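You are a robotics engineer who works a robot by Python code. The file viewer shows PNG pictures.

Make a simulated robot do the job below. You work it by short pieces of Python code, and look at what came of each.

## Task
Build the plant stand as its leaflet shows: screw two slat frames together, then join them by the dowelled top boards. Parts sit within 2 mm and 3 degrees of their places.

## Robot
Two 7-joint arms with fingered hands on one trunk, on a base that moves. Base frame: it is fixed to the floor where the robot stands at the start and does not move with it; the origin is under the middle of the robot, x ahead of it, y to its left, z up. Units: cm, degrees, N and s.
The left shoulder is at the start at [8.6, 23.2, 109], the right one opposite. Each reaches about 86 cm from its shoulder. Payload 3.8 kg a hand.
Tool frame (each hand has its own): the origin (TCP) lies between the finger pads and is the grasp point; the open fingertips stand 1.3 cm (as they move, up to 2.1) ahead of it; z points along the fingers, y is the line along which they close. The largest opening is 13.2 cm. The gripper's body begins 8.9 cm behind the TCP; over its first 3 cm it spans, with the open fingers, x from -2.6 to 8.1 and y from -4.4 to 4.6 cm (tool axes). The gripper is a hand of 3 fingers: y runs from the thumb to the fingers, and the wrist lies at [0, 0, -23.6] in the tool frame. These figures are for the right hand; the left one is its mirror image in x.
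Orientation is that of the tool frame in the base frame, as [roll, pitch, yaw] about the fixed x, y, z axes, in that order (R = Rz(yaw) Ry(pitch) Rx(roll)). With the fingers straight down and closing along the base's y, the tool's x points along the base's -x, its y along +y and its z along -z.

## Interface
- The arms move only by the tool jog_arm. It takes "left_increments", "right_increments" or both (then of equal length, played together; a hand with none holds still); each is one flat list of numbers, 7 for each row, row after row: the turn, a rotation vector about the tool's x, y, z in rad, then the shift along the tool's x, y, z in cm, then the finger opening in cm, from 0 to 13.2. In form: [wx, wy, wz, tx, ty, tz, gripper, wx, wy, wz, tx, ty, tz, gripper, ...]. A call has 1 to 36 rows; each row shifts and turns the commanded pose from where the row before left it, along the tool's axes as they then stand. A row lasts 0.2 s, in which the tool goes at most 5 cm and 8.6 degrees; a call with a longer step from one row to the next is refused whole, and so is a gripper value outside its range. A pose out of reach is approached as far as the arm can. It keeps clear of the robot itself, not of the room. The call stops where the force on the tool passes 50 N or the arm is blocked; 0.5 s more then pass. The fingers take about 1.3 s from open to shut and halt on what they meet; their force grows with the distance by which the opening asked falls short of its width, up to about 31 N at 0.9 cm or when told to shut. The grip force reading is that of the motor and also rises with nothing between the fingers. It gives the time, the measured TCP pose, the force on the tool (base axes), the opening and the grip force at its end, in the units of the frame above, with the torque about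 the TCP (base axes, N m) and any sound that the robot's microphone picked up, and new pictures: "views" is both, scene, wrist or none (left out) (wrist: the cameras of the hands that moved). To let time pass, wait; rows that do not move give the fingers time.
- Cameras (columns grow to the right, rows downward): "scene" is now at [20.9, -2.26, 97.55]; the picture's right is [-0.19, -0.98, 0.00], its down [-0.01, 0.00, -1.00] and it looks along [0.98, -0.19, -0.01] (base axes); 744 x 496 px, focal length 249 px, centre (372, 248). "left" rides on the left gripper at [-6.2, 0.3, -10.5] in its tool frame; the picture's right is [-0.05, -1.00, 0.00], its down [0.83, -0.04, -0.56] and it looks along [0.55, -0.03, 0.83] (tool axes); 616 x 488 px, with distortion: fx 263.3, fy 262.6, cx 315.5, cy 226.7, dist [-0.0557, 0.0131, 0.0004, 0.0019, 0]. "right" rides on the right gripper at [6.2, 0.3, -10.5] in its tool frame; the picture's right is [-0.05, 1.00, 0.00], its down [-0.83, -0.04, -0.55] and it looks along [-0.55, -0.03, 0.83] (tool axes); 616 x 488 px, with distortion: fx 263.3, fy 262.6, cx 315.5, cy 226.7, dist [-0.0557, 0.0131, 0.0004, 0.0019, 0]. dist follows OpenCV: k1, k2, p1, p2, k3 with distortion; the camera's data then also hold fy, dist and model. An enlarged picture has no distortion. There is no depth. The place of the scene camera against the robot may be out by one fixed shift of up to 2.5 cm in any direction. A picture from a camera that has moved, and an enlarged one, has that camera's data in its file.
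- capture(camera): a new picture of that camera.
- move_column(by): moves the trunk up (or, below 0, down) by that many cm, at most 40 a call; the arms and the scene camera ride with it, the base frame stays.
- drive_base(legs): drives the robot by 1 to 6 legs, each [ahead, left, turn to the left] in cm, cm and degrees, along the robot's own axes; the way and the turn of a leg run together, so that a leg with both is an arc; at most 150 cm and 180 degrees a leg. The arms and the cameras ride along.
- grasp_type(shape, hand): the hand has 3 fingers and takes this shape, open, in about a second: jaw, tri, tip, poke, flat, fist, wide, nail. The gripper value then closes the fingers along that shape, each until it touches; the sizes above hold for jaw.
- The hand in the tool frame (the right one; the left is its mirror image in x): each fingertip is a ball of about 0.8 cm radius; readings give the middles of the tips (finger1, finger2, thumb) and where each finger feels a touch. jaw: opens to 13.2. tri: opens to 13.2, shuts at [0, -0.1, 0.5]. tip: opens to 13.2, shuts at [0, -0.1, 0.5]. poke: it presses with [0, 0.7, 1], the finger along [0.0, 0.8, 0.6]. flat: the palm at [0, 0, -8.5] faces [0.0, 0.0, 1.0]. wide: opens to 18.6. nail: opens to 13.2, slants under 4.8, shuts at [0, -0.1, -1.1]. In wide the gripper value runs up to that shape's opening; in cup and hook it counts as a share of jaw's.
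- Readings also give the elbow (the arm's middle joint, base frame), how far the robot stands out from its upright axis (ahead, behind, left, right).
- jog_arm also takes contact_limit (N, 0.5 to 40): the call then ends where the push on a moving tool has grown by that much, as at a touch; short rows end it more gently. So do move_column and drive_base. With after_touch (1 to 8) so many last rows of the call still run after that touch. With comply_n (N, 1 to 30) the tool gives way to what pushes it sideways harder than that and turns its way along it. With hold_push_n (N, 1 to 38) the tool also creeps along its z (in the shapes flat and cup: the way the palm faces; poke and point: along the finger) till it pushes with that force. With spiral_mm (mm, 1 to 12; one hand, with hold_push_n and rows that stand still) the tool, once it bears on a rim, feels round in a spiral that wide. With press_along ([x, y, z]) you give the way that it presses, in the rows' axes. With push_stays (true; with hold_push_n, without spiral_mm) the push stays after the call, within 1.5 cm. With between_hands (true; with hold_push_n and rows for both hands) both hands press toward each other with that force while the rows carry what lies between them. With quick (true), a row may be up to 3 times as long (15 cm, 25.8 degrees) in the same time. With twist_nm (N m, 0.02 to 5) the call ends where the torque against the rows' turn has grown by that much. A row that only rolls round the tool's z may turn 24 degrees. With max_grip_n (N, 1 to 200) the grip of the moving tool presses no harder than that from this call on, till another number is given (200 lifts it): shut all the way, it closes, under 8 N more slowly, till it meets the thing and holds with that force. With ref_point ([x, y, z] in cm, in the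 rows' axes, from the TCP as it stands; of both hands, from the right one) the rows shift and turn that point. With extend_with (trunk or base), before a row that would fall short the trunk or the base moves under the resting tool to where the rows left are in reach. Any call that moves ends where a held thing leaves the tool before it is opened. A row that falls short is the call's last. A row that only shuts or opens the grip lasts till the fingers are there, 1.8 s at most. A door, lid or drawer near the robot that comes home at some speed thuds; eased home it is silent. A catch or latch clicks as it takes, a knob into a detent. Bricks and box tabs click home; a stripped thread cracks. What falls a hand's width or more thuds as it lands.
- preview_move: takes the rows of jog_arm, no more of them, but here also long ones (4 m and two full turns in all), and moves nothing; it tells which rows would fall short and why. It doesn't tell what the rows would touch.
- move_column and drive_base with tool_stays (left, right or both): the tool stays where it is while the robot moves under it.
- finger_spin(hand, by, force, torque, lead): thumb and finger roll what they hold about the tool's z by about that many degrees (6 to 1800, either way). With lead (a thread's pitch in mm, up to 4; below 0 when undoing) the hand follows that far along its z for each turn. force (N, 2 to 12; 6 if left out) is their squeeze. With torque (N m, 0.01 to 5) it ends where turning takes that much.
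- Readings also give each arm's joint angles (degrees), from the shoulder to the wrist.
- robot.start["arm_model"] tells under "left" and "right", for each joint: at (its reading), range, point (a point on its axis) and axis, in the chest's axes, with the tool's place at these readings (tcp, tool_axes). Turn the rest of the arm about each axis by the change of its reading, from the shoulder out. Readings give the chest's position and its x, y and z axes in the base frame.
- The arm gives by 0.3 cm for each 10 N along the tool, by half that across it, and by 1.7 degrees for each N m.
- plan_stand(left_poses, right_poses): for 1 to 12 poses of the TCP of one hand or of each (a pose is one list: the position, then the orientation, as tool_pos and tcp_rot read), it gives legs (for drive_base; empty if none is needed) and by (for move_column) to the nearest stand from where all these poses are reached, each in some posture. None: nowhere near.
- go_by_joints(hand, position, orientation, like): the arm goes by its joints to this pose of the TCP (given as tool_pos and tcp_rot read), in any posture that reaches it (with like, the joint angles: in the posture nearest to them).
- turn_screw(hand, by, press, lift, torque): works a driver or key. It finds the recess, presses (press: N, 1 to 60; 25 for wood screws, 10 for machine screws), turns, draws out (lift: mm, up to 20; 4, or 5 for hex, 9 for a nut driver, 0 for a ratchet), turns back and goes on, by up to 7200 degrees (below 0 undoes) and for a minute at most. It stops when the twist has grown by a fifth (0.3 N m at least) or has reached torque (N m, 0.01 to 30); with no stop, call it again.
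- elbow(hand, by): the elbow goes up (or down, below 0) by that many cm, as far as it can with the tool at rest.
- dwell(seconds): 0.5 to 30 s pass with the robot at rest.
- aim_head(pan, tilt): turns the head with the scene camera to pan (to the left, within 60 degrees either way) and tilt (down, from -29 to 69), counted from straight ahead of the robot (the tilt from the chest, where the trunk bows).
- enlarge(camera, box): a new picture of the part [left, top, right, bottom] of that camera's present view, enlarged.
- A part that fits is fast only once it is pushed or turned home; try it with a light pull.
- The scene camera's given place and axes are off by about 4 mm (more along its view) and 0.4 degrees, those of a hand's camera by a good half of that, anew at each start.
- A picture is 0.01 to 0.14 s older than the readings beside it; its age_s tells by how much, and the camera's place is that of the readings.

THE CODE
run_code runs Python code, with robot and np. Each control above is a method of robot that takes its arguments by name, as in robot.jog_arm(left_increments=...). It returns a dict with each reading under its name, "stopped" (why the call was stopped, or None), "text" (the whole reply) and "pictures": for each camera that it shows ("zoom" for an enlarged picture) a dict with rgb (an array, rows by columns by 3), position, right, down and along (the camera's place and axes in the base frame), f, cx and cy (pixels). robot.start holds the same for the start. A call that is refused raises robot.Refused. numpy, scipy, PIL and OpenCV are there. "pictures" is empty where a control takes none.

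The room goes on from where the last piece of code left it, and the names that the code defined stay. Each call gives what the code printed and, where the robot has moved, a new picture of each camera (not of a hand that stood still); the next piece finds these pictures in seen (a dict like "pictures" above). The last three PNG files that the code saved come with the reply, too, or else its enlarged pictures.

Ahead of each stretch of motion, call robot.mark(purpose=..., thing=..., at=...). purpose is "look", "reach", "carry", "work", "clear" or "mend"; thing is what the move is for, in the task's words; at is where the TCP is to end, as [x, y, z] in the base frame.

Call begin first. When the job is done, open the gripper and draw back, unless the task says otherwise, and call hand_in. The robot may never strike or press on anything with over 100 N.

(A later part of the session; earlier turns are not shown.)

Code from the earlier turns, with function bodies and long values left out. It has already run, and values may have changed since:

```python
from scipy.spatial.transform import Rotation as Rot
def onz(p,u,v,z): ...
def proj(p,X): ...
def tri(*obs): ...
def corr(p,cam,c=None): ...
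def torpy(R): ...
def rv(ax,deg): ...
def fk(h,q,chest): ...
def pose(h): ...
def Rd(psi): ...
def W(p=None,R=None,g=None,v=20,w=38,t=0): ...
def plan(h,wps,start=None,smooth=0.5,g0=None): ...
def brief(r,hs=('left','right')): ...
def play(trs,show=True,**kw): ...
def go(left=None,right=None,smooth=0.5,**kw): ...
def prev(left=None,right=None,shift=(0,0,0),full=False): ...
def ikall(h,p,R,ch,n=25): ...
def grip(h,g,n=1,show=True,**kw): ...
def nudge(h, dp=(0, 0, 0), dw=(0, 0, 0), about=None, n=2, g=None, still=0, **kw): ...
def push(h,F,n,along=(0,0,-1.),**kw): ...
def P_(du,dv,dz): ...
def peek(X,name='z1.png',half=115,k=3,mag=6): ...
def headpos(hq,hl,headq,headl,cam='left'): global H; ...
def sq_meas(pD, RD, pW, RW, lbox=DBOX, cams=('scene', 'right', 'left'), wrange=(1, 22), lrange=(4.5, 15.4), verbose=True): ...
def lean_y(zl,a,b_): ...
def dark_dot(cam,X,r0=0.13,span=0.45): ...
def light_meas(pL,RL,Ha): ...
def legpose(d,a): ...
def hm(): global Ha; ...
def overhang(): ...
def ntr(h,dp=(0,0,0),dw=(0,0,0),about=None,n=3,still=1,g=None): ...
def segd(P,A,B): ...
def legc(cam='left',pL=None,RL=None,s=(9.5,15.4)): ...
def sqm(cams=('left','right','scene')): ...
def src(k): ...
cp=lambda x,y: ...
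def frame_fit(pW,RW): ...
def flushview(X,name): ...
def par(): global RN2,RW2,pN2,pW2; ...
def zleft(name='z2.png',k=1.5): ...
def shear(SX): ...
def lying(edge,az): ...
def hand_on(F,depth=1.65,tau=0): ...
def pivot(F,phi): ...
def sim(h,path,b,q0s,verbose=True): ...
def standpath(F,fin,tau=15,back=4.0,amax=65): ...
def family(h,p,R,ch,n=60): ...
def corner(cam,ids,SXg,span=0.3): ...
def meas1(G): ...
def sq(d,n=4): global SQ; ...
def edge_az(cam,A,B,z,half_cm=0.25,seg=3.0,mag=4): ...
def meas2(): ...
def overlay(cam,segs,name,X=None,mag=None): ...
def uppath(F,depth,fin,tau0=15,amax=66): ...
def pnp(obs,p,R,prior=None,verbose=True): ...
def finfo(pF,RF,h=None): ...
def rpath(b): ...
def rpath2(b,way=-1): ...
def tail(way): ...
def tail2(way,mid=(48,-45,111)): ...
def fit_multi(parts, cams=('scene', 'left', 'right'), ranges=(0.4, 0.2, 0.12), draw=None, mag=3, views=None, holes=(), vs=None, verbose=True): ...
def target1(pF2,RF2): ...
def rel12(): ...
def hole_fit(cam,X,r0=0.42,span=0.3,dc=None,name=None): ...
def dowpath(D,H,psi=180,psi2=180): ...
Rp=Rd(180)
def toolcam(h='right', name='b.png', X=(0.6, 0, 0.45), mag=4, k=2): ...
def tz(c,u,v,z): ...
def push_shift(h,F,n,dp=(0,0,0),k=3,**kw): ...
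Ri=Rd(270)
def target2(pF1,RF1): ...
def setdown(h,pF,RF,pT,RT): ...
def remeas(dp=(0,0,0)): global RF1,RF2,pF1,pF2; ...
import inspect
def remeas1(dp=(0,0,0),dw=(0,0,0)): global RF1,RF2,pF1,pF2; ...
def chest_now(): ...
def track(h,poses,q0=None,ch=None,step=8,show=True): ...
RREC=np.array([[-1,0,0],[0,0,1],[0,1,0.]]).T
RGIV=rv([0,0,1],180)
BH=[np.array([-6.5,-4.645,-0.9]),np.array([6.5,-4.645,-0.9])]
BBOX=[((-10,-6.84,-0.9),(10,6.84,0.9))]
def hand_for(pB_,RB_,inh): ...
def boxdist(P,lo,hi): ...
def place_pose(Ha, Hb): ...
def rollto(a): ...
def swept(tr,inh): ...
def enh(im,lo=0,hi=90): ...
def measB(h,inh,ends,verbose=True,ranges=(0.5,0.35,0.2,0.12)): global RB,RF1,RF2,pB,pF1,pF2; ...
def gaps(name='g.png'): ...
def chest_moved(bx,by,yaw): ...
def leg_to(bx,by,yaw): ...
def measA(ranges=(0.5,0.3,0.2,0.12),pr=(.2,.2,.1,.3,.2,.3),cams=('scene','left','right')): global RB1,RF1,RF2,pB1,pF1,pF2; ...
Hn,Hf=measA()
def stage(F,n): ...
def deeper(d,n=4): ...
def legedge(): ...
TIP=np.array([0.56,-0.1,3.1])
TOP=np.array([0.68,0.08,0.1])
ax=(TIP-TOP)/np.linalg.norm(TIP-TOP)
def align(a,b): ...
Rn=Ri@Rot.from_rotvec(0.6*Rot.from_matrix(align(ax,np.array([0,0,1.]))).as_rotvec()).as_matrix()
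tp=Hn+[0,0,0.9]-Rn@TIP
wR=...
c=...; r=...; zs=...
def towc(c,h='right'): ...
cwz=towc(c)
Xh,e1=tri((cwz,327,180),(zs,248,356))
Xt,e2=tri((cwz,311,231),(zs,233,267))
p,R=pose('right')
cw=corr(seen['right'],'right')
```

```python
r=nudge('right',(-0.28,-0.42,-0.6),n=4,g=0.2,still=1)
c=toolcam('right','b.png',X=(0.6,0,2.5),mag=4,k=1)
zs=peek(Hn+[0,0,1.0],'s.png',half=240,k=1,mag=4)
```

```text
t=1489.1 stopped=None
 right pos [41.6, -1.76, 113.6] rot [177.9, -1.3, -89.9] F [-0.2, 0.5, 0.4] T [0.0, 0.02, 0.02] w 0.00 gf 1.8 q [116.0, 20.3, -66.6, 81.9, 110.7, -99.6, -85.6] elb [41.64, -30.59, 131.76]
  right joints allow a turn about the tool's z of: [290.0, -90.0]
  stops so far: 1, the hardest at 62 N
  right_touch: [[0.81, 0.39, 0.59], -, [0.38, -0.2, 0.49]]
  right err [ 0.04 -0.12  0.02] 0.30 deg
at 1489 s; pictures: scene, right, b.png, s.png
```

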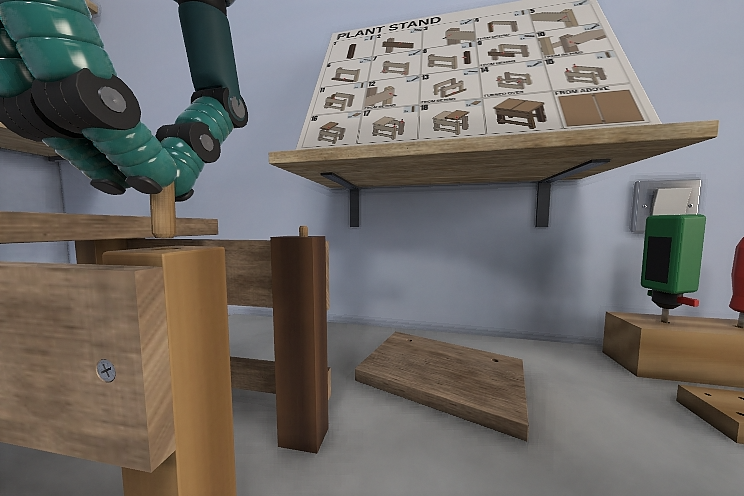

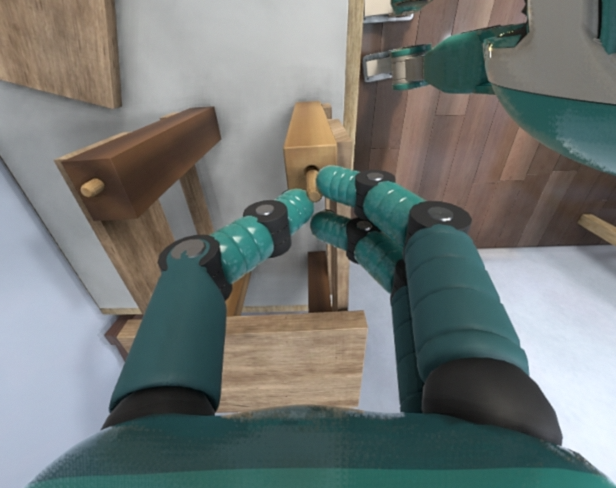

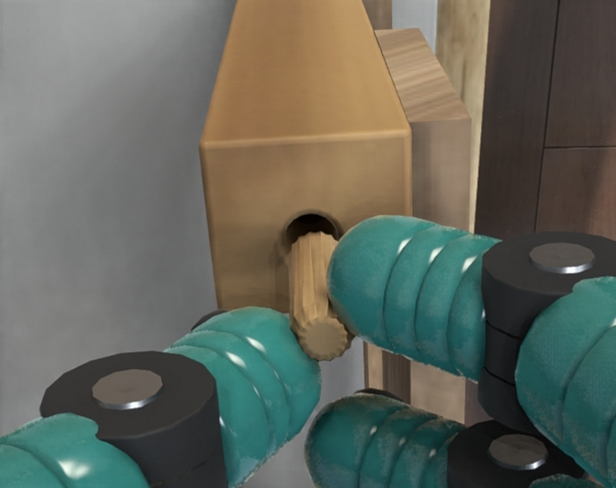

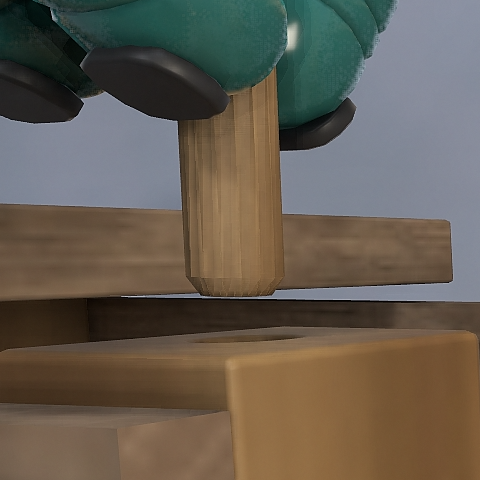

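```python
r=nudge('right',(0.04,0.0,-1.0),n=5,g=0.2,still=1)
c=toolcam('right','b.png',X=(0.6,0,2.0),mag=4,k=1)
zs=peek(Hn+[0,0,1.0],'s.png',half=240,k=1,mag=4)
```

```text
t=1490.4 stopped=None
 right pos [41.68, -1.71, 112.76] rot [177.9, -1.2, -90.0] F [0.0, 1.6, 2.9] T [-0.02, 0.0, -0.03] w 0.00 gf 2.3 q [115.0, 20.3, -67.0, 82.8, 110.0, -98.9, -85.3] elb [41.84, -30.86, 131.45]
  right joints allow a turn about the tool's z of: [290.0, -90.0]
  stops so far: 1, the hardest at 62 N
  right_touch: [[0.82, 0.31, 0.52], -, [0.3, -0.11, 0.54]]
  right err [0.04 0.05 0.16] 0.14 deg
at 1491 s; pictures: scene, right, b.png, s.png
```

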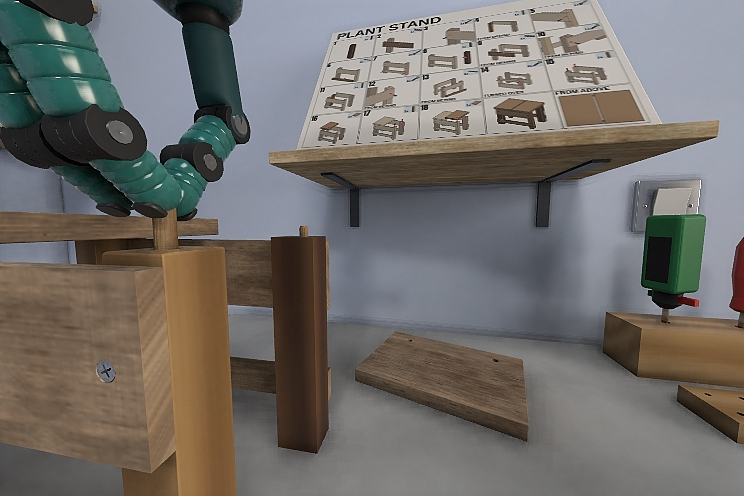

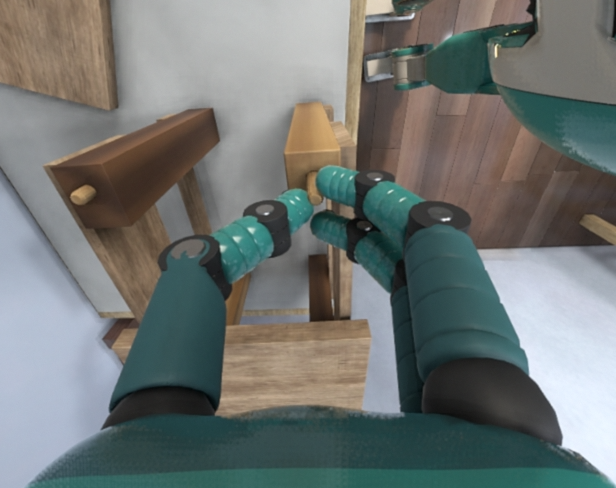

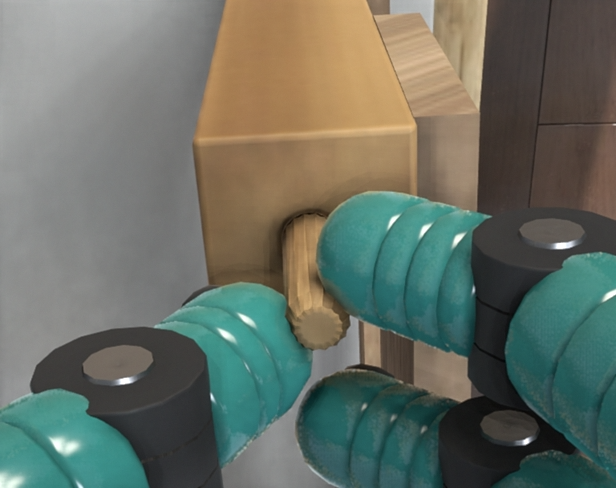

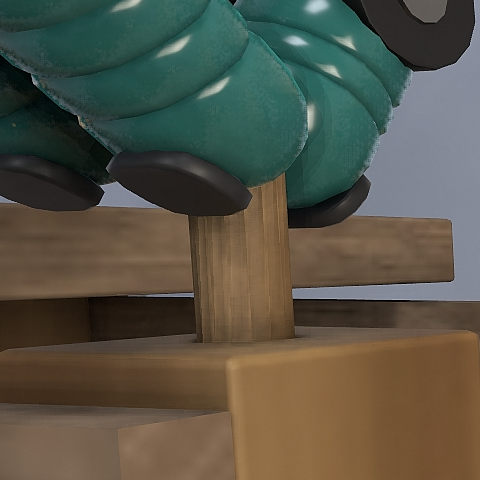

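```python
Hc=np.array([41.45,-2.17,110.03])
robot.mark(purpose='work',thing='fourth dowel',at=[41.4,-2.2,101.7])
r=grip('right',8.5,n=1,show=False,max_grip_n=200)
wR=[W((Hc[0],Hc[1]+0.2,111.0),Ri,8.5,t=0.5),W((Hc[0],Hc[1],104.9),Ri,8.5,v=10)]
r=prev(right=wR+[W((Hc[0],Hc[1],101),Ri,8.5)])
if 'every row' in r['text']:
    r=go(right=wR,smooth=0.3)
    c=toolcam('right','b.png',X=(0,0,-6),mag=2.2,k=1)
    p,R=pose('right'); print(R.T@(Hc+[0,0,2.6]-p),proj(c,np.array([0,-0.04,(R.T@(Hc+[0,0,2.6]-p))[2]])),proj(c,np.array([0,-0.04,(R.T@(Hc-p))[2]])))
```

```text
every row is in reach
right fingertips at the last pose, as now bent (base frame): [[36.1, -3.3, 100.5], [36.2, -0.9, 100.6], [46.4, -2.2, 100.5]]
t=1494.8 stopped=None
 right pos [41.24, -2.16, 104.85] rot [179.9, -0.1, -90.0] F [0.3, 0.0, -0.4] T [0.01, -0.01, -0.01] w 8.49 gf 0.0 q [108.4, 20.7, -72.1, 92.1, 102.5, -90.8, -80.7] elb [43.18, -31.87, 127.72]
  right joints allow a turn about the tool's z of: [290.0, -90.0]
  stops so far: 1, the hardest at 62 N
  right err [-0.21  0.01 -0.05] 0.14 deg
[ 0.024 -0.196 -7.78 ] [[302.793 396.514]] [[306.741 209.66 ]]
at 1495 s; pictures: scene, right, b.png
```

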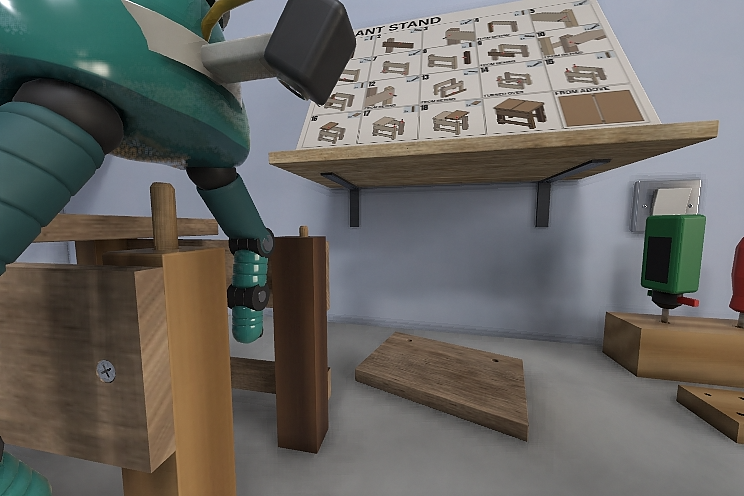

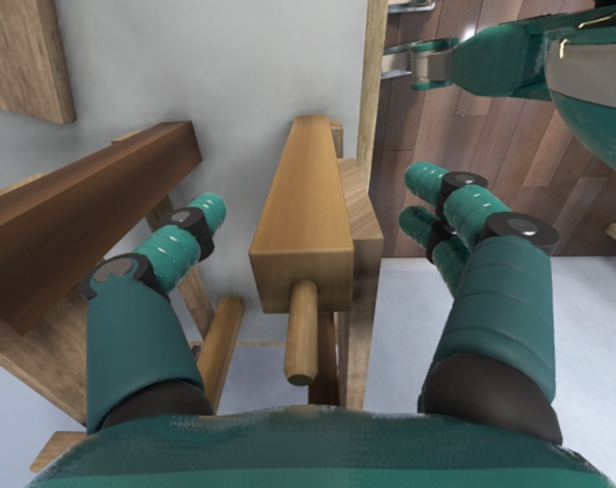

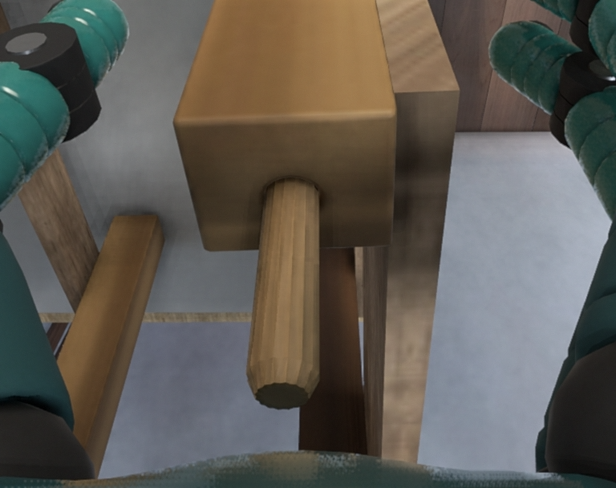

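```python
r=nudge('right',(0.22,-0.12,-1.0),n=3,still=1)
c=toolcam('right','b.png',X=(0,0,-7.5),mag=2.2,k=1); p,R=pose('right'); print(proj(c,np.array([0,-0.04,-8.3])),proj(c,np.array([0,-0.04,(R.T@(Hc-p))[2]])))
```

```text
t=1495.7 stopped=None
 right pos [41.48, -2.24, 103.94] rot [179.9, -0.1, -90.0] F [0.1, -0.5, 0.6] T [0.01, 0.0, 0.0] w 8.49 gf 0.0 q [107.5, 20.6, -72.7, 92.2, 101.5, -90.2, -80.9] elb [43.13, -31.96, 127.01]
  right joints allow a turn about the tool's z of: [290.0, -90.0]
  stops so far: 1, the hardest at 62 N
  right err [0.02 0.04 0.09] 0.00 deg
[[299.559 307.226]] [[303.425 122.64 ]]
at 1496 s; pictures: scene, right, b.png
```

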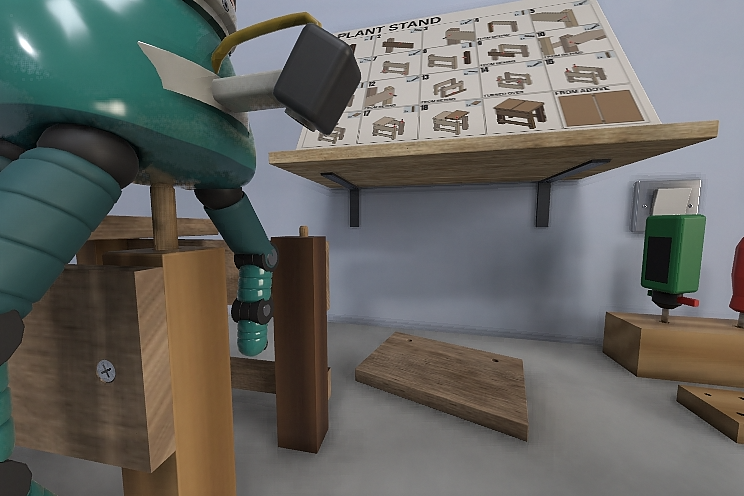

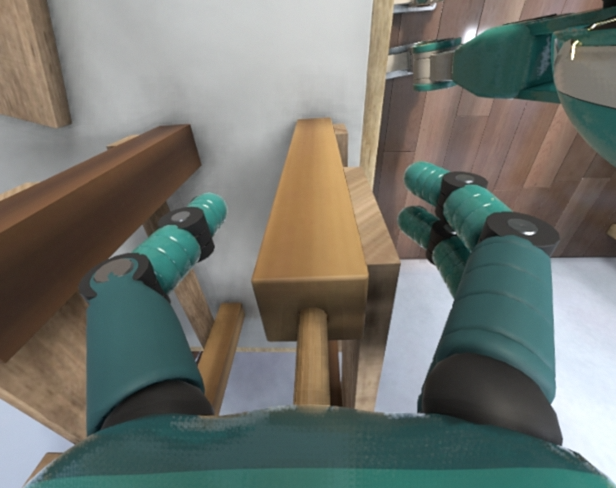

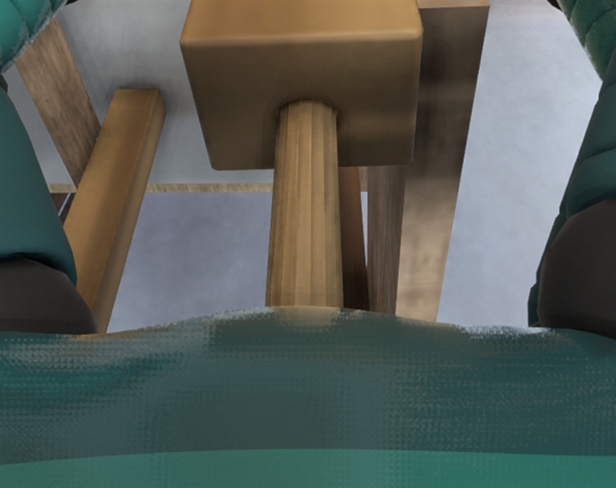

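```python
r=stage(16,6)
F=np.array(r['right_force']); T=np.array(r['right_wrist_torque'])
if np.hypot(F[0],F[1])<2.5 and np.hypot(T[0],T[1])<0.15 and 'right_touch' not in r['text']:
    r=stage(30,6)
```

```text
t=1497.3 stopped=None
 right pos [41.41, -2.23, 102.92] rot [-180.0, 0.2, -90.0] F [0.9, -0.9, 14.2] T [0.04, 0.04, 0.01] w 8.49 gf 0.0 q [106.5, 20.3, -73.3, 92.6, 100.4, -89.3, -80.7] elb [43.66, -32.24, 126.4]
  right joints allow a turn about the tool's z of: [290.0, -90.0]
  stops so far: 1, the hardest at 62 N
t=1498.7 stopped=None
 right pos [41.49, -2.16, 102.42] rot [-180.0, 0.4, -90.1] F [-0.3, -0.3, 26.6] T [-0.01, 0.04, -0.01] w 8.49 gf 0.2 q [105.7, 20.2, -73.6, 92.8, 99.5, -88.8, -80.6] elb [43.52, -32.29, 126.15]
  right joints allow a turn about the tool's z of: [290.0, -90.0]
  stops so far: 1, the hardest at 62 N
at 1499 s; pictures: scene, right, b.png
```

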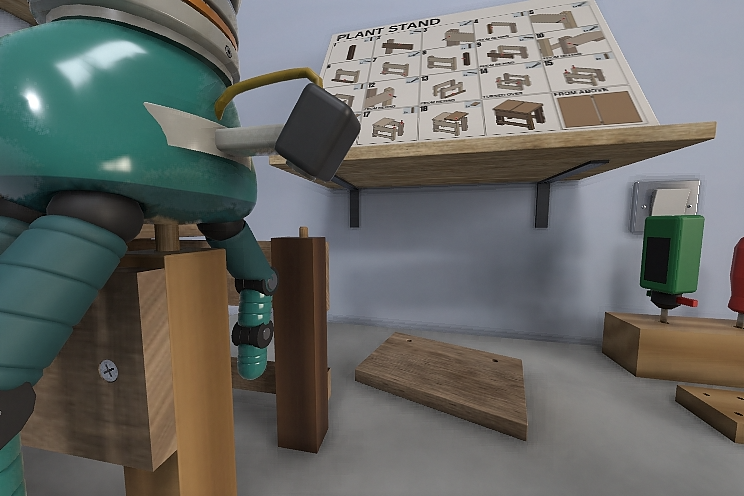

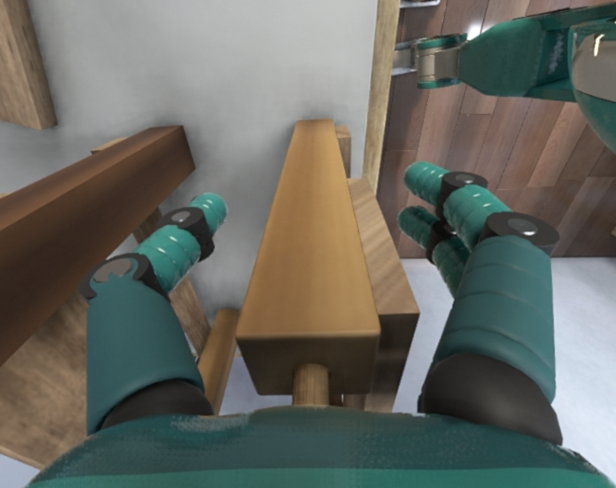

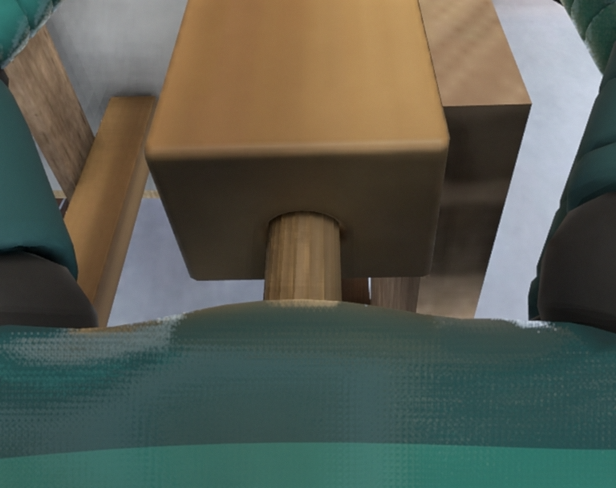

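```python
r=deeper(1.2,6)
```

```text
t=1500.4 stopped=None
 right pos [41.52, -2.01, 101.78] rot [-179.7, 0.8, -90.1] F [0.3, -1.5, 41.2] T [0.02, 0.07, -0.01] w 8.49 gf 0.0 q [105.1, 20.1, -73.8, 93.0, 98.6, -88.1, -80.4] elb [43.67, -32.29, 125.6]
  right joints allow a turn about the tool's z of: [290.0, -90.0]
  stops so far: 1, the hardest at 62 N
[0.72, -1.7, 40.84]
at 1500 s; pictures: scene, right, b.png
```

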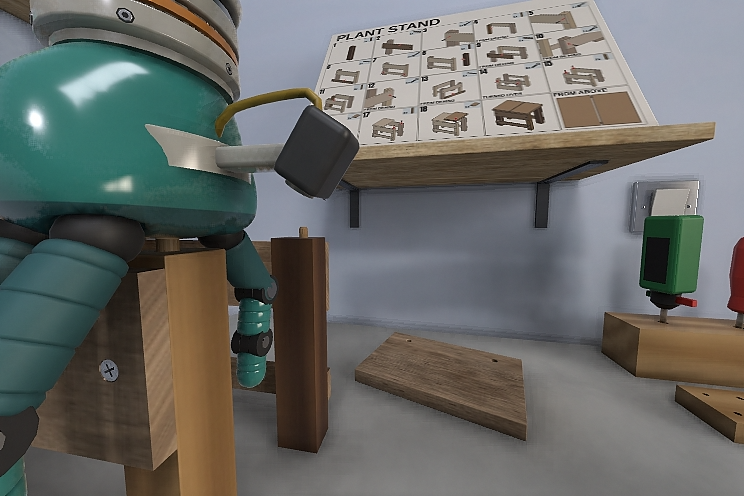

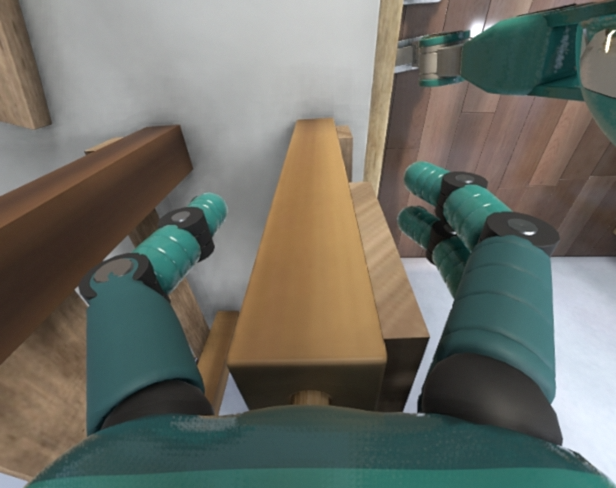

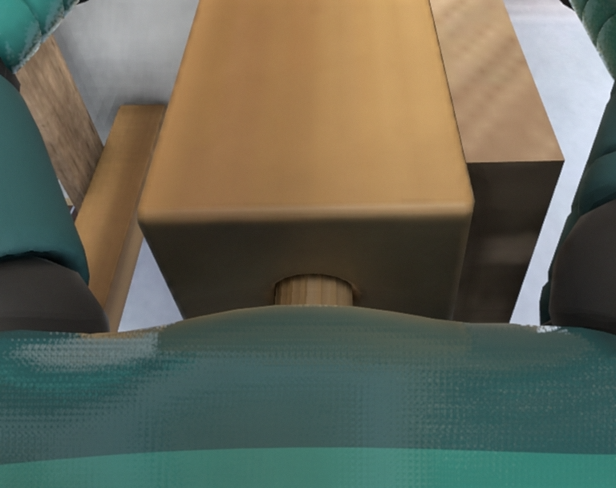

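```python
r=deeper(0.33,3)
```

```text
t=1501.5 stopped=None
 right pos [41.54, -2.14, 101.66] rot [-179.6, 0.7, -90.1] F [0.2, -0.8, 44.9] T [-0.04, 0.06, 0.0] w 8.49 gf 0.0 q [105.0, 20.0, -73.9, 93.1, 98.4, -88.1, -80.4] elb [43.48, -32.19, 125.45]
  right joints allow a turn about the tool's z of: [290.0, -90.0]
  stops so far: 1, the hardest at 62 N
[-0.01, -0.35, 45.05]
at 1502 s; pictures: scene, b.png
```

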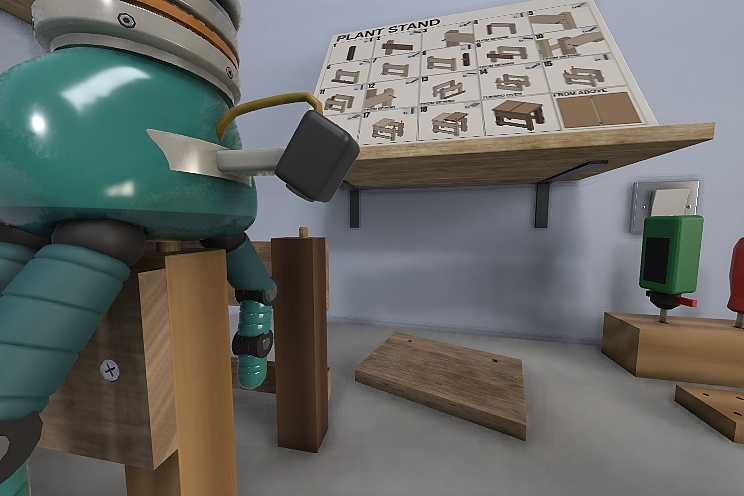

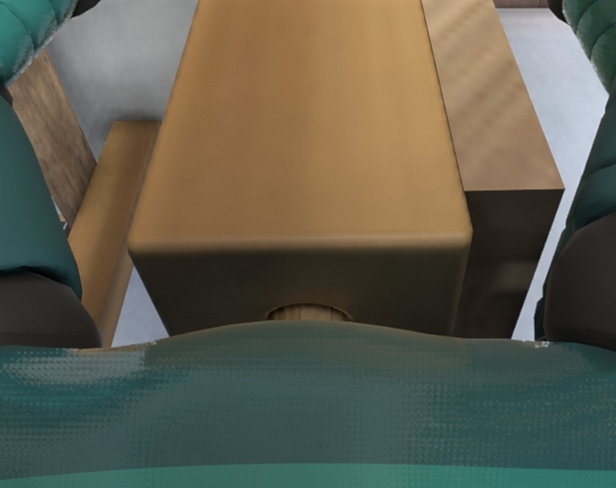

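```python
RB=Rd(-108.9); pB=np.array([67.0,-16.5,90.95]); print(RB[:,1], [(pB+RB@h_).round(1) for h_ in BH])
(pB,RB),=fit_multi([[BBOX,pB,RB,(.5,.5,.05,.2,.2,2)]],cams=('scene',),ranges=(0.8,0.5,0.3,0.15)); print(pB,torpy(RB))
# left giver, right receiver (mirror of the first board)
GIV=np.array([3.4,0,-0.9]); REC=np.array([-0.9,-6.84+2.3,0])
pB2=np.array([48.5,-22,90.95]); u=np.array([0.5,0.866,0])
def tiltR(t,psi=240): return rv(np.cross([0,0,-1.],u),t)@Rd(psi)
print(tiltR(25)[:,2])
cp=pB+np.array([-2.4,-0.7,0]); cp[2]=93.3
RH=rv([0,1,0],-5)@Rd(180); pH=np.array([49.5,-20,110.]); print(RH.round(2))
Rr=RH@RREC; print(Rr.round(2))
RP=rv([0,0,1],-0.55); pP=(Hn+Hf)/2+RP@[0,4.645,0.9]
seqR=[('up',np.array([41.5,-2.2,105.5]),Ri),('out',np.array([44,-12,106.]),Rd(265)),('pre',cp+[-3,-2,6],tiltR(25)),('touch',cp,tiltR(25)),('end',cp+pB2-pB,tiltR(10)),('away',np.array([50,-38,104.]),tiltR(35,230)),('prer',pH+RH@(REC+[0,-11,0]),Rr),('take',pH+RH@REC,Rr),('roll1',pH+RH@REC+[0,0,3],rv([0,1,0],92)@Rr),('roll2',pH+RH@REC+[0,5,6],rv([0,1,0],185)@Rr),('over',pP+RP@REC+[0,0,3],RP@RREC),('place',pP+RP@REC,RP@RREC),('back',pP+RP@(REC+[0,-7,0]),RP@RREC)]
track('right',seqR)
print()
seqL=[('mid',np.array([45,5,119.]),Rd(30)),('mid2',np.array([47,-18,116.]),RB@RGIV),('pre',pB2+RB@GIV+[0,0,10],RB@RGIV),('pick',pB2+RB@GIV,RB@RGIV),('up',pB2+RB@GIV+[0,0,8],RB@RGIV),('hand',pH+RH@GIV,RH@RGIV),('off',pH+RH@(GIV+[0,0,-4]),RH@RGIV),('away',np.array([46,8,119.]),Rd(0)),('pn',Hn+[0,0,3.3],Rd(0)),('pf',Hf+[0,0,3.3],Rd(0))]
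track('left',seqL)
```

```text
[-0.946  0.324  0.   ] [array([ 73.5, -11.9,  91.9]), array([ 69.3, -24.2,  91.9])]
{('scene', 0): (180, 0.014)} view corr [[0.0, -0.05, -0.01, 0.04, 0.0, -0.02]]
[ 67.172 -16.397  90.929] [-179.997    0.026 -109.023]
[ 0.211  0.366 -0.906]
[[-1.    0.    0.09]
 [ 0.    1.    0.  ]
 [-0.09  0.   -1.  ]]
[[ 1.    0.09  0.  ]
 [-0.    0.    1.  ]
 [ 0.09 -1.    0.  ]]
up         [108.  21. -71.  91. 102. -92. -82.] err 0.00 margin 23 elbow [ 43. -32. 128.] wrist [ 42.  -2. 129.]
out        [104.  38. -70. 105. 103. -93. -80.] err 0.00 margin 22 elbow [ 44. -42. 128.] wrist [ 44. -12. 130.]
pre        [ 84.  54. -68.  96.  89. -66. -85.] err 0.00 margin 25 elbow [ 41. -53. 120.] wrist [ 57. -28. 121.]
touch      [ 81.  46. -70.  85.  85. -62. -90.] err 0.00 margin 50 elbow [ 42. -50. 117.] wrist [ 60. -26. 115.]
end        [ 82.  58. -75. 124.  82. -75. -62.] err 0.00 margin 20 elbow [ 40. -56. 120.] wrist [ 44. -26. 117.]
away       [ 69. 103. -61. 126. 112. -47. -98.] err 0.01 margin 14 elbow [ 21. -69. 127.] wrist [ 43. -50. 123.]
prer       [ 106.   88. -135.   99.   33.   73. -139.] err 6.05 margin 0 elbow [ 28. -65. 129.] wrist [ 50. -59. 110.]
take       [ 106.   79. -129.  109.   43.   58. -147.] err 0.00 margin 13 elbow [ 32. -62. 130.] wrist [ 50. -48. 110.]
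roll1      [ 122.   74. -147.  110.   52.   65.  -58.] err 0.00 margin 0 elbow [ 33. -59. 135.] wrist [ 50. -48. 113.]
roll2      [ 128.   68. -147.  113.   61.   61.   33.] err 0.00 margin 0 elbow [ 34. -56. 137.] wrist [ 50. -43. 116.]
over       [ 121.   48. -127.  117.   92.   47.    9.] err 0.00 margin 2 elbow [ 40. -46. 135.] wrist [ 47. -26. 114.]
place      [ 117.   45. -128.  115.   92.   49.    6.] err 0.00 margin 19 elbow [ 41. -45. 133.] wrist [ 47. -26. 111.]
back       [ 118.   55. -135.  119.   81.   52.   11.] err 0.00 margin 12 elbow [ 39. -50. 134.] wrist [ 47. -33. 111.]

mid        [ 134.   68. -100.  104.  -52.   89.  172.] err 0.00 margin 0 elbow [ 25.  27. 141.] wrist [ 45.   5. 143.]
mid2       [ 164.   16. -147.   87.   12.   63.  172.] err 4.81 margin 0 elbow [ 22.  -2. 149.] wrist [ 47. -15. 139.]
pre        [ 160.   -3. -147.   90.   28.   43.  172.] err 4.65 margin 0 elbow [ 24. -11. 143.] wrist [ 45. -21. 125.]
pick       [ 150.  -10. -147.   89.   30.   32.  172.] err 3.63 margin 0 elbow [ 27. -13. 137.] wrist [ 45. -22. 115.]
up         [ 158.   -4. -147.   90.   29.   41.  172.] err 3.63 margin 0 elbow [ 24. -11. 142.] wrist [ 45. -22. 123.]
hand       [ 163.   12. -138.   91.   -3.   53.  128.] err 2.04 margin 0 elbow [ 22.  -4. 148.] wrist [ 44. -20. 134.]
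off        [ 165.   15. -138.   88.   -3.   59.  128.] err 0.00 margin 5 elbow [ 21.  -3. 149.] wrist [ 44. -20. 138.]
away       [ 163.   56. -147.  101.  -30.   72.  116.] err 0.01 margin 0 elbow [ 19.  19. 149.] wrist [ 46.   8. 143.]
pn         [ 163.   45. -141.  114.  -25.   57.  129.] err 0.00 margin 1 elbow [ 20.  14. 151.] wrist [ 41.  -2. 137.]
pf         [ 147.   37. -138.   83.  -25.   68.  120.] err 0.00 margin 7 elbow [ 29.  11. 146.] wrist [ 54.  -2. 137.]
at 1502 s; pictures: 6891_zoom.png
```

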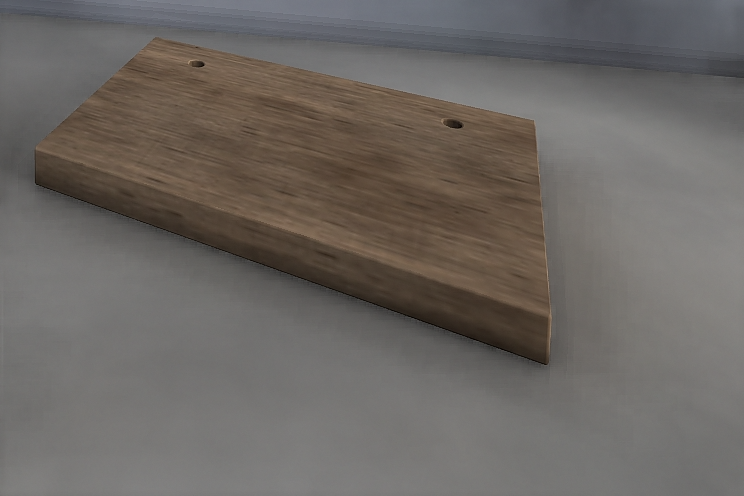

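```python
pB2=np.array([48.5,-24,90.95]); GIV=np.array([-3.4,0,-0.9]); REC=np.array([0.6,-6.84+2.3,0])
RH=Rd(180); pH=np.array([48,-21,105.]); Rr=RH@RREC
print('giver at',pB2+RB@GIV,pH+RH@GIV)
seqL=[('mid',np.array([46,8,119.]),Rd(320)),('mid2',np.array([48,-17,116.]),Rd(260)),('pre',pB2+RB@GIV+[0,0,10],RB),('pick',pB2+RB@GIV,RB),('up',pB2+RB@GIV+[0,0,6],RB),('hand',pH+RH@GIV,RH),('off',pH+RH@(GIV+[0,0,-4]),RH),('up',np.array([49,-18,116.]),Rd(190)),('away',np.array([46,12,119.]),Rd(250)),('pn',Hn+[0,0,3.3],Rd(180)),('pf',Hf+[0,0,3.3],Rd(180))]
track('left',seqL)
ch=chest_now()
for name,p_,R_ in(('take',pH+RH@REC,Rr),('place',pP+RP@REC,RP@RREC),('back',pP+RP@(REC+[0,-7,0]),RP@RREC)):
    S=ikall('right',p_,R_,ch,n=40); print(name)
    for sgn in(1,-1):
        for s in [s for s in S if np.sign(s[1][5])==sgn][:3]: print('   ',round(s[0]),s[1].round(0),s[2].round(0))
```

```text
giver at [ 49.608 -20.786  91.852] [ 51.4 -21.  105.9]
mid        [117.  71. -79. 102. -60. 100. 104.] err 0.00 margin 15 elbow [ 27.  30. 136.] wrist [ 46.   8. 143.]
mid2       [119.  31. -73.  82. -66.  97.  64.] err 0.00 margin 15 elbow [ 37.  10. 135.] wrist [ 48. -17. 140.]
pre        [108.  22. -80.  81. -77.  85.  57.] err 0.00 margin 20 elbow [ 40.   7. 127.] wrist [ 50. -21. 125.]
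pick       [100.  18. -86.  81. -84.  77.  58.] err 0.00 margin 31 elbow [ 40.   7. 122.] wrist [ 50. -21. 115.]
up         [105.  20. -83.  82. -80.  82.  58.] err 0.00 margin 33 elbow [ 40.   7. 125.] wrist [ 50. -21. 121.]
hand       [109.  20. -74.  74. -77.  92. -18.] err 0.00 margin 23 elbow [ 40.   6. 128.] wrist [ 51. -21. 130.]
off        [112.  20. -72.  72. -75.  96. -19.] err 0.00 margin 19 elbow [ 39.   6. 130.] wrist [ 51. -21. 134.]
up         [116.  27. -69.  77. -70. 100.  -7.] err 0.00 margin 15 elbow [ 38.   9. 133.] wrist [ 49. -18. 140.]
away       [111.  75. -71. 101. -64. 105.  30.] err 0.00 margin 10 elbow [ 26.  32. 134.] wrist [ 46.  12. 143.]
pn         [106.  58. -64. 115. -66.  98. -12.] err 0.00 margin 11 elbow [ 33.  26. 132.] wrist [ 41.  -2. 137.]
pf         [106.  47. -69.  84. -74. 102. -32.] err 0.00 margin 13 elbow [ 36.  21. 130.] wrist [ 54.  -2. 137.]
take
    34 [ 17.  46.  -5. 110. -51.  63. -67.] [ 21. -61.  97.]
    34 [ 17.  29.   8. 110. -66.  78. -57.] [ 21. -54.  91.]
    34 [ 18.  50.  -8. 110. -46.  60. -71.] [ 21. -62.  98.]
    34 [ 17.  46.  -5. 110. 129. -63. 113.] [ 21. -61.  96.]
    18 [  85.   83. -111.  112. -146.  -53.   38.] [ 31. -65. 124.]
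    13 [  76.   84.  -99.  112. -151.  -51.   43.] [ 30. -66. 122.]
place
    32 [ 59.  46. -54. 112. -52.  16. 124.] [ 38. -54. 107.]
    32 [ 67.  50. -64. 112. -16.  11.  92.] [ 39. -54. 112.]
    32 [ 66.  50. -63. 112. -22.  11.  98.] [ 39. -54. 111.]
    33 [ 37.  12. -16. 111.  84. -59. -37.] [ 30. -41.  92.]
    33 [ 38.  16. -19. 111.  86. -55. -37.] [ 31. -43.  93.]
    33 [ 37.  10. -15. 111.  83. -61. -37.] [ 30. -40.  92.]
back
    28 [ 49.  53. -43. 116. -48.  25. 119.] [ 34. -59. 106.]
    28 [ 55.  58. -51. 116. -30.  21. 104.] [ 35. -60. 109.]
    28 [ 60.  60. -58. 116. -15.  19.  90.] [ 36. -60. 112.]
    29 [ 33.  20. -10. 115.  94. -62. -39.] [ 29. -47.  92.]
    29 [ 40.  41. -28. 115. 112. -38. -46.] [ 32. -55. 100.]
    29 [ 41.  43. -30. 115. 114. -36. -47.] [ 32. -56. 100.]
at 1502 s; pictures: none, as the robot has not moved
```

```python
chN=chest_moved(8,-3,-10)
cp=pB+np.array([-2.4,-0.9,0]); cp[2]=93.3
seqR=[('out',np.array([45,-15,106.]),Rd(255)),('pre',cp+[-3,-2,6],tiltR(25)),('touch',cp,tiltR(25)),('end',cp+pB2-pB,tiltR(15)),('away',np.array([46,-32,102.]),tiltR(25))]
qa=track('right',seqR,ch=chN)
pre=pH+RH@(REC+[0,-11,0]); S=ikall('right',pre,Rr,chN,n=60); S=[s for s in S if s[1][5]>0]
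for s in sorted(S,key=lambda s:s[2][2])[::3]: print('   ',round(s[0]),s[1].round(0),s[2].round(0))
q0=min(S,key=lambda s:abs(s[2][2]-112))[1]
seq2=[('prer',pre,Rr),('take',pH+RH@REC,Rr),('roll1',pH+RH@REC+[0,0,3],rv([0,1,0],90)@Rr),('roll2',pH+RH@REC+[0,5,9],rv([0,1,0],180)@Rr),('over',pP+RP@REC+[0,0,3],RP@RREC),('place',pP+RP@REC,RP@RREC),('back',pP+RP@(REC+[0,-7,0]),RP@RREC)]
track('right',seq2,q0=q0,ch=chN)
print('joint path')
for a in np.linspace(0,1,9):
    p_,R_,pts,_=fk('right',qa+(q0-qa)*a,chN); print(p_.round(0),R_[:,2].round(2),pts[5].round(0))
print(); track('left',seqL,ch=chN)
```

```text
out        [101.  46. -70. 107. 103. -93. -92.] err 0.00 margin 22 elbow [ 33. -42. 127.] wrist [ 45. -15. 130.]
pre        [  84.   47.  -66.   81.   96.  -70. -110.] err 0.00 margin 24 elbow [ 32. -45. 119.] wrist [ 57. -28. 121.]
touch      [  82.   39.  -68.   70.   94.  -65. -115.] err 0.00 margin 47 elbow [ 34. -42. 116.] wrist [ 60. -26. 115.]
end        [ 77.  66. -71. 117.  88. -69. -93.] err 0.00 margin 27 elbow [ 24. -53. 120.] wrist [ 43. -30. 116.]
away       [  74.   84.  -61.  116.  107.  -65. -113.] err 0.00 margin 26 elbow [ 16. -57. 124.] wrist [ 41. -41. 123.]
    0 [ 40.  34.  17.  65. -61. 115. -70.] [ 22. -46.  99.]
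    2 [ 39.  36.  14.  65. -58. 113. -72.] [ 21. -47.  99.]
    8 [ 38.  43.   2.  65. -48. 107. -77.] [ 20. -50. 101.]
    16 [ 40.  55. -19.  65. -31.  99. -87.] [ 18. -53. 105.]
    17 [ 41.  56. -22.  65. -29.  98. -88.] [ 18. -54. 106.]
    21 [ 46.  64. -39.  66. -16.  94. -97.] [ 18. -55. 109.]
    22 [  52.   68.  -53.   66.   -8.   93. -103.] [ 19. -56. 112.]
    23 [  60.   71.  -70.   66.    2.   92. -110.] [ 19. -56. 115.]
prer       [  52.   68.  -53.   66.   -8.   93. -103.] err 0.00 margin 22 elbow [ 19. -56. 112.] wrist [ 47. -60. 105.]
take       [  51.   66.  -53.   86.   -9.   72. -101.] err 0.00 margin 27 elbow [ 19. -55. 111.] wrist [ 47. -49. 105.]
roll1      [ 67.  73. -75.  88.   6.  71. -20.] err 0.00 margin 43 elbow [ 20. -56. 118.] wrist [ 47. -49. 108.]
roll2      [ 88.  75. -94.  98.  19.  64.  66.] err 0.00 margin 45 elbow [ 21. -55. 124.] wrist [ 47. -44. 114.]
over       [ 90.  56. -88. 104.  26.  36.  61.] err 0.00 margin 39 elbow [ 30. -48. 122.] wrist [ 48. -26. 114.]
place      [ 87.  54. -89. 103.  25.  36.  58.] err 0.00 margin 40 elbow [ 30. -48. 120.] wrist [ 48. -26. 111.]
back       [ 86.  62. -91. 102.  23.  46.  60.] err 0.00 margin 41 elbow [ 27. -51. 122.] wrist [ 48. -33. 111.]
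joint path
[ 46. -32. 102.] [ 0.21  0.37 -0.91] [ 41. -41. 123.]
[ 57. -34. 105.] [ 0.58  0.36 -0.73] [ 43. -43. 122.]
[ 64. -37. 110.] [ 0.83  0.34 -0.45] [ 45. -45. 120.]
[ 68. -39. 115.] [ 0.92  0.36 -0.14] [ 46. -48. 118.]
[ 68. -39. 119.] [0.88 0.46 0.12] [ 47. -50. 116.]
[ 65. -38. 120.] [0.74 0.62 0.26] [ 48. -53. 114.]
[ 61. -36. 117.] [0.53 0.8  0.27] [ 48. -55. 111.]
[ 55. -35. 112.] [0.28 0.95 0.16] [ 48. -58. 108.]
[ 47. -37. 105.] [ 0.  1. -0.] [ 47. -60. 105.]

mid        [120.  71. -78. 110. -57.  98. 126.] err 0.00 margin 16 elbow [ 37.  36. 137.] wrist [ 46.   8. 143.]
mid2       [120.  26. -74.  73. -67.  98.  74.] err 0.00 margin 17 elbow [ 42.  12. 134.] wrist [ 48. -17. 140.]
pre        [109.  17. -81.  70. -76.  86.  65.] err 0.00 margin 19 elbow [ 44.   8. 127.] wrist [ 50. -21. 125.]
pick       [101.  14. -87.  70. -82.  78.  66.] err 0.00 margin 30 elbow [ 44.   8. 121.] wrist [ 50. -21. 115.]
up         [105.  16. -83.  71. -79.  83.  66.] err 0.00 margin 32 elbow [ 44.   8. 125.] wrist [ 50. -21. 121.]
hand       [110.  16. -75.  63. -78.  93. -10.] err 0.00 margin 22 elbow [ 43.   8. 127.] wrist [ 51. -21. 130.]
off        [113.  16. -74.  59. -76.  96. -12.] err 0.00 margin 19 elbow [ 42.   7. 129.] wrist [ 51. -21. 134.]
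up         [118.  23. -71.  68. -71. 101.   2.] err 0.00 margin 14 elbow [ 42.  10. 133.] wrist [ 49. -18. 140.]
away       [113.  77. -70. 112. -58. 103.  54.] err 0.00 margin 12 elbow [ 36.  39. 135.] wrist [ 46.  12. 143.]
pn         [108.  52. -65. 114. -65.  97.   9.] err 0.00 margin 13 elbow [ 43.  27. 132.] wrist [ 41.  -2. 137.]
pf         [106.  47. -68.  88. -73. 101. -14.] err 0.00 margin 14 elbow [ 44.  25. 130.] wrist [ 54.  -2. 137.]
at 1502 s; pictures: none, as the robot has not moved
```

```python
p,R=pose('right'); cz=np.array([0,0,1.6]); cp=pB+np.array([-2.4,-0.9,0]); cp[2]=93.7
Rt=tiltR(25); f1=Rt@np.array([1.2,1.45,0.5]); tp=cp-f1*[1,1,0]; print(tp,f1)
robot.mark(purpose='reach',thing='second top board',at=tp.round(1).tolist())
wR=[W(p+[0,0,1.2]+cz,R,8.5,v=5),W(np.array([41.5,-2.6,105.5])+cz,Ri,8.5,v=10),W(np.array([42.3,-8.5,106])+cz,Ri,8,v=16),W(np.array([48,-15,105])+cz,tiltR(8,258),3,v=20),W(tp+[-4,-1.5,5]+cz,tiltR(25,243),1.3,v=20),W(tp+[0,0,1.3]+cz,Rt,1.3,v=9)]
tr=plan('right',wR,smooth=0.4); wr=np.array([a+b@[0,0,-23.6] for a,b,g in tr])-cz; print('wrist-shelf',boxdist(wr,(61.5,-41,119.2),(90,7,121)).min())
r=prev(right=wR)
if 'every row' in r['text']:
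    r=play({'right':tr})
    zs=peek(Hn+[0,0,0.6],'s.png',half=240,k=1,mag=4); print(proj(zs,Hn),proj(zs,Hn+[0,0,1]))
```

```text
[ 66.465 -17.263  93.7  ] [-1.694 -0.034 -0.96 ]
wrist-shelf 2.090468784359732
every row is in reach
right fingertips at the last pose, as now bent (base frame): [[61.3, -15.7, 93.1], [62.5, -13.9, 94.2], [70.8, -20.0, 93.7]]
t=1506.2 stopped=stopped in row 18 (right hand): the arm was blocked; the commanded pose is now the measured one
 right pos [63.15, -17.8, 96.25] rot [-179.1, 24.6, -117.9] F [0.1, 0.2, 0.0] T [0.02, -0.02, 0.01] w 1.28 gf 0.1 q [82.1, 49.4, -68.6, 91.2, 85.7, -64.9, -88.2] elb [42.05, -51.29, 118.14]
  right joints allow a turn about the tool's z of: [260.0, -80.0]
  the right wrist leant on something, up to 45 N
  hardest press of base, trunk or arm so far: 45 N
  stops so far: 2, the hardest at 62 N
  stopped in row 18 (right hand): the arm was blocked; the commanded pose is now the measured one
  right err [-3.315 -0.537 -0.35 ] 1.95 deg
[[244.755 296.57 ]] [[238.101 202.27 ]]
at 1506 s; hardest press of base, trunk or arm so far: 45 N; pictures: scene, right, left, s.png
```

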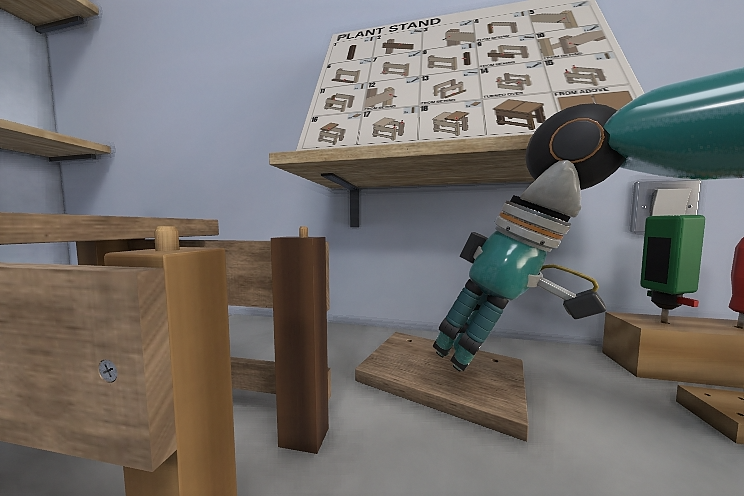

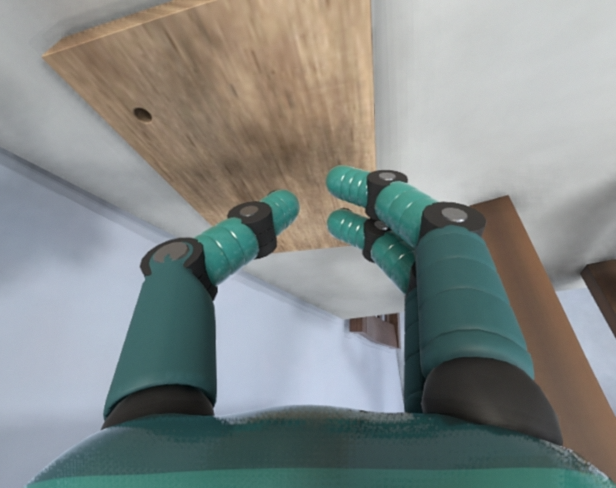

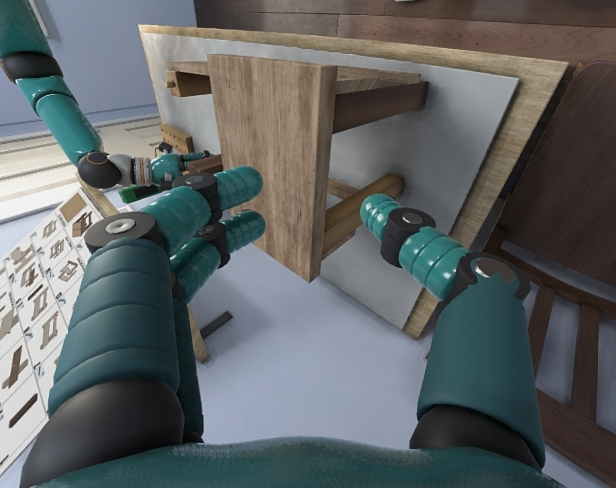

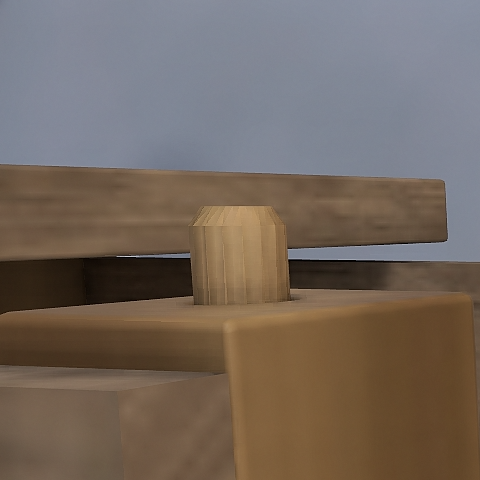

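```python
p,R=pose('right')
wR=[W(p+[-0.7,0,-0.9],R,1.3,v=5),W((62.9,-18.1,94.3),Rt,1.3,v=5)]
tr=plan('right',wR,smooth=0.2); wr=np.array([a+b@[0,0,-23.6] for a,b,g in tr]); dd=boxdist(wr,(62.1,-41,119.2),(90,7,121)); print('wrist-shelf',dd.round(1))
assert dd[1:].min()>dd[0]
robot.mark(purpose='reach',thing='second top board',at=[62.9,-18.1,93.7])
r=play({'right':tr})
r=push('right',6,5); brief(r,('right',))
```

```text
wrist-shelf [4.2 4.5 5.1 5.3 5.5]
t=1507.5 stopped=None
 right pos [62.91, -17.99, 95.11] rot [-179.2, 25.4, -119.8] F [-0.1, 0.9, 0.3] T [0.01, 0.0, 0.04] w 1.28 gf 0.1 q [80.5, 50.1, -68.8, 92.9, 83.5, -63.1, -85.4] elb [41.93, -52.13, 117.57]
  right joints allow a turn about the tool's z of: [260.0, -80.0]
  hardest press of base, trunk or arm so far: 45 N
  stops so far: 2, the hardest at 62 N
  right err [0.01 0.11 0.81] 0.84 deg
t=1508.9 stopped=None
 right pos [63.07, -18.12, 93.88] rot [-179.2, 25.4, -119.8] F [0.4, -0.6, 0.3] T [0.0, 0.02, -0.01] w 1.28 gf 0.0 q [79.4, 49.5, -69.3, 92.5, 82.4, -62.0, -85.6] elb [41.89, -52.07, 116.87]
  right joints allow a turn about the tool's z of: [260.0, -80.0]
  hardest press of base, trunk or arm so far: 45 N
  stops so far: 2, the hardest at 62 N
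at 1509 s; hardest press of base, trunk or arm so far: 45 N; pictures: scene, right, left
```

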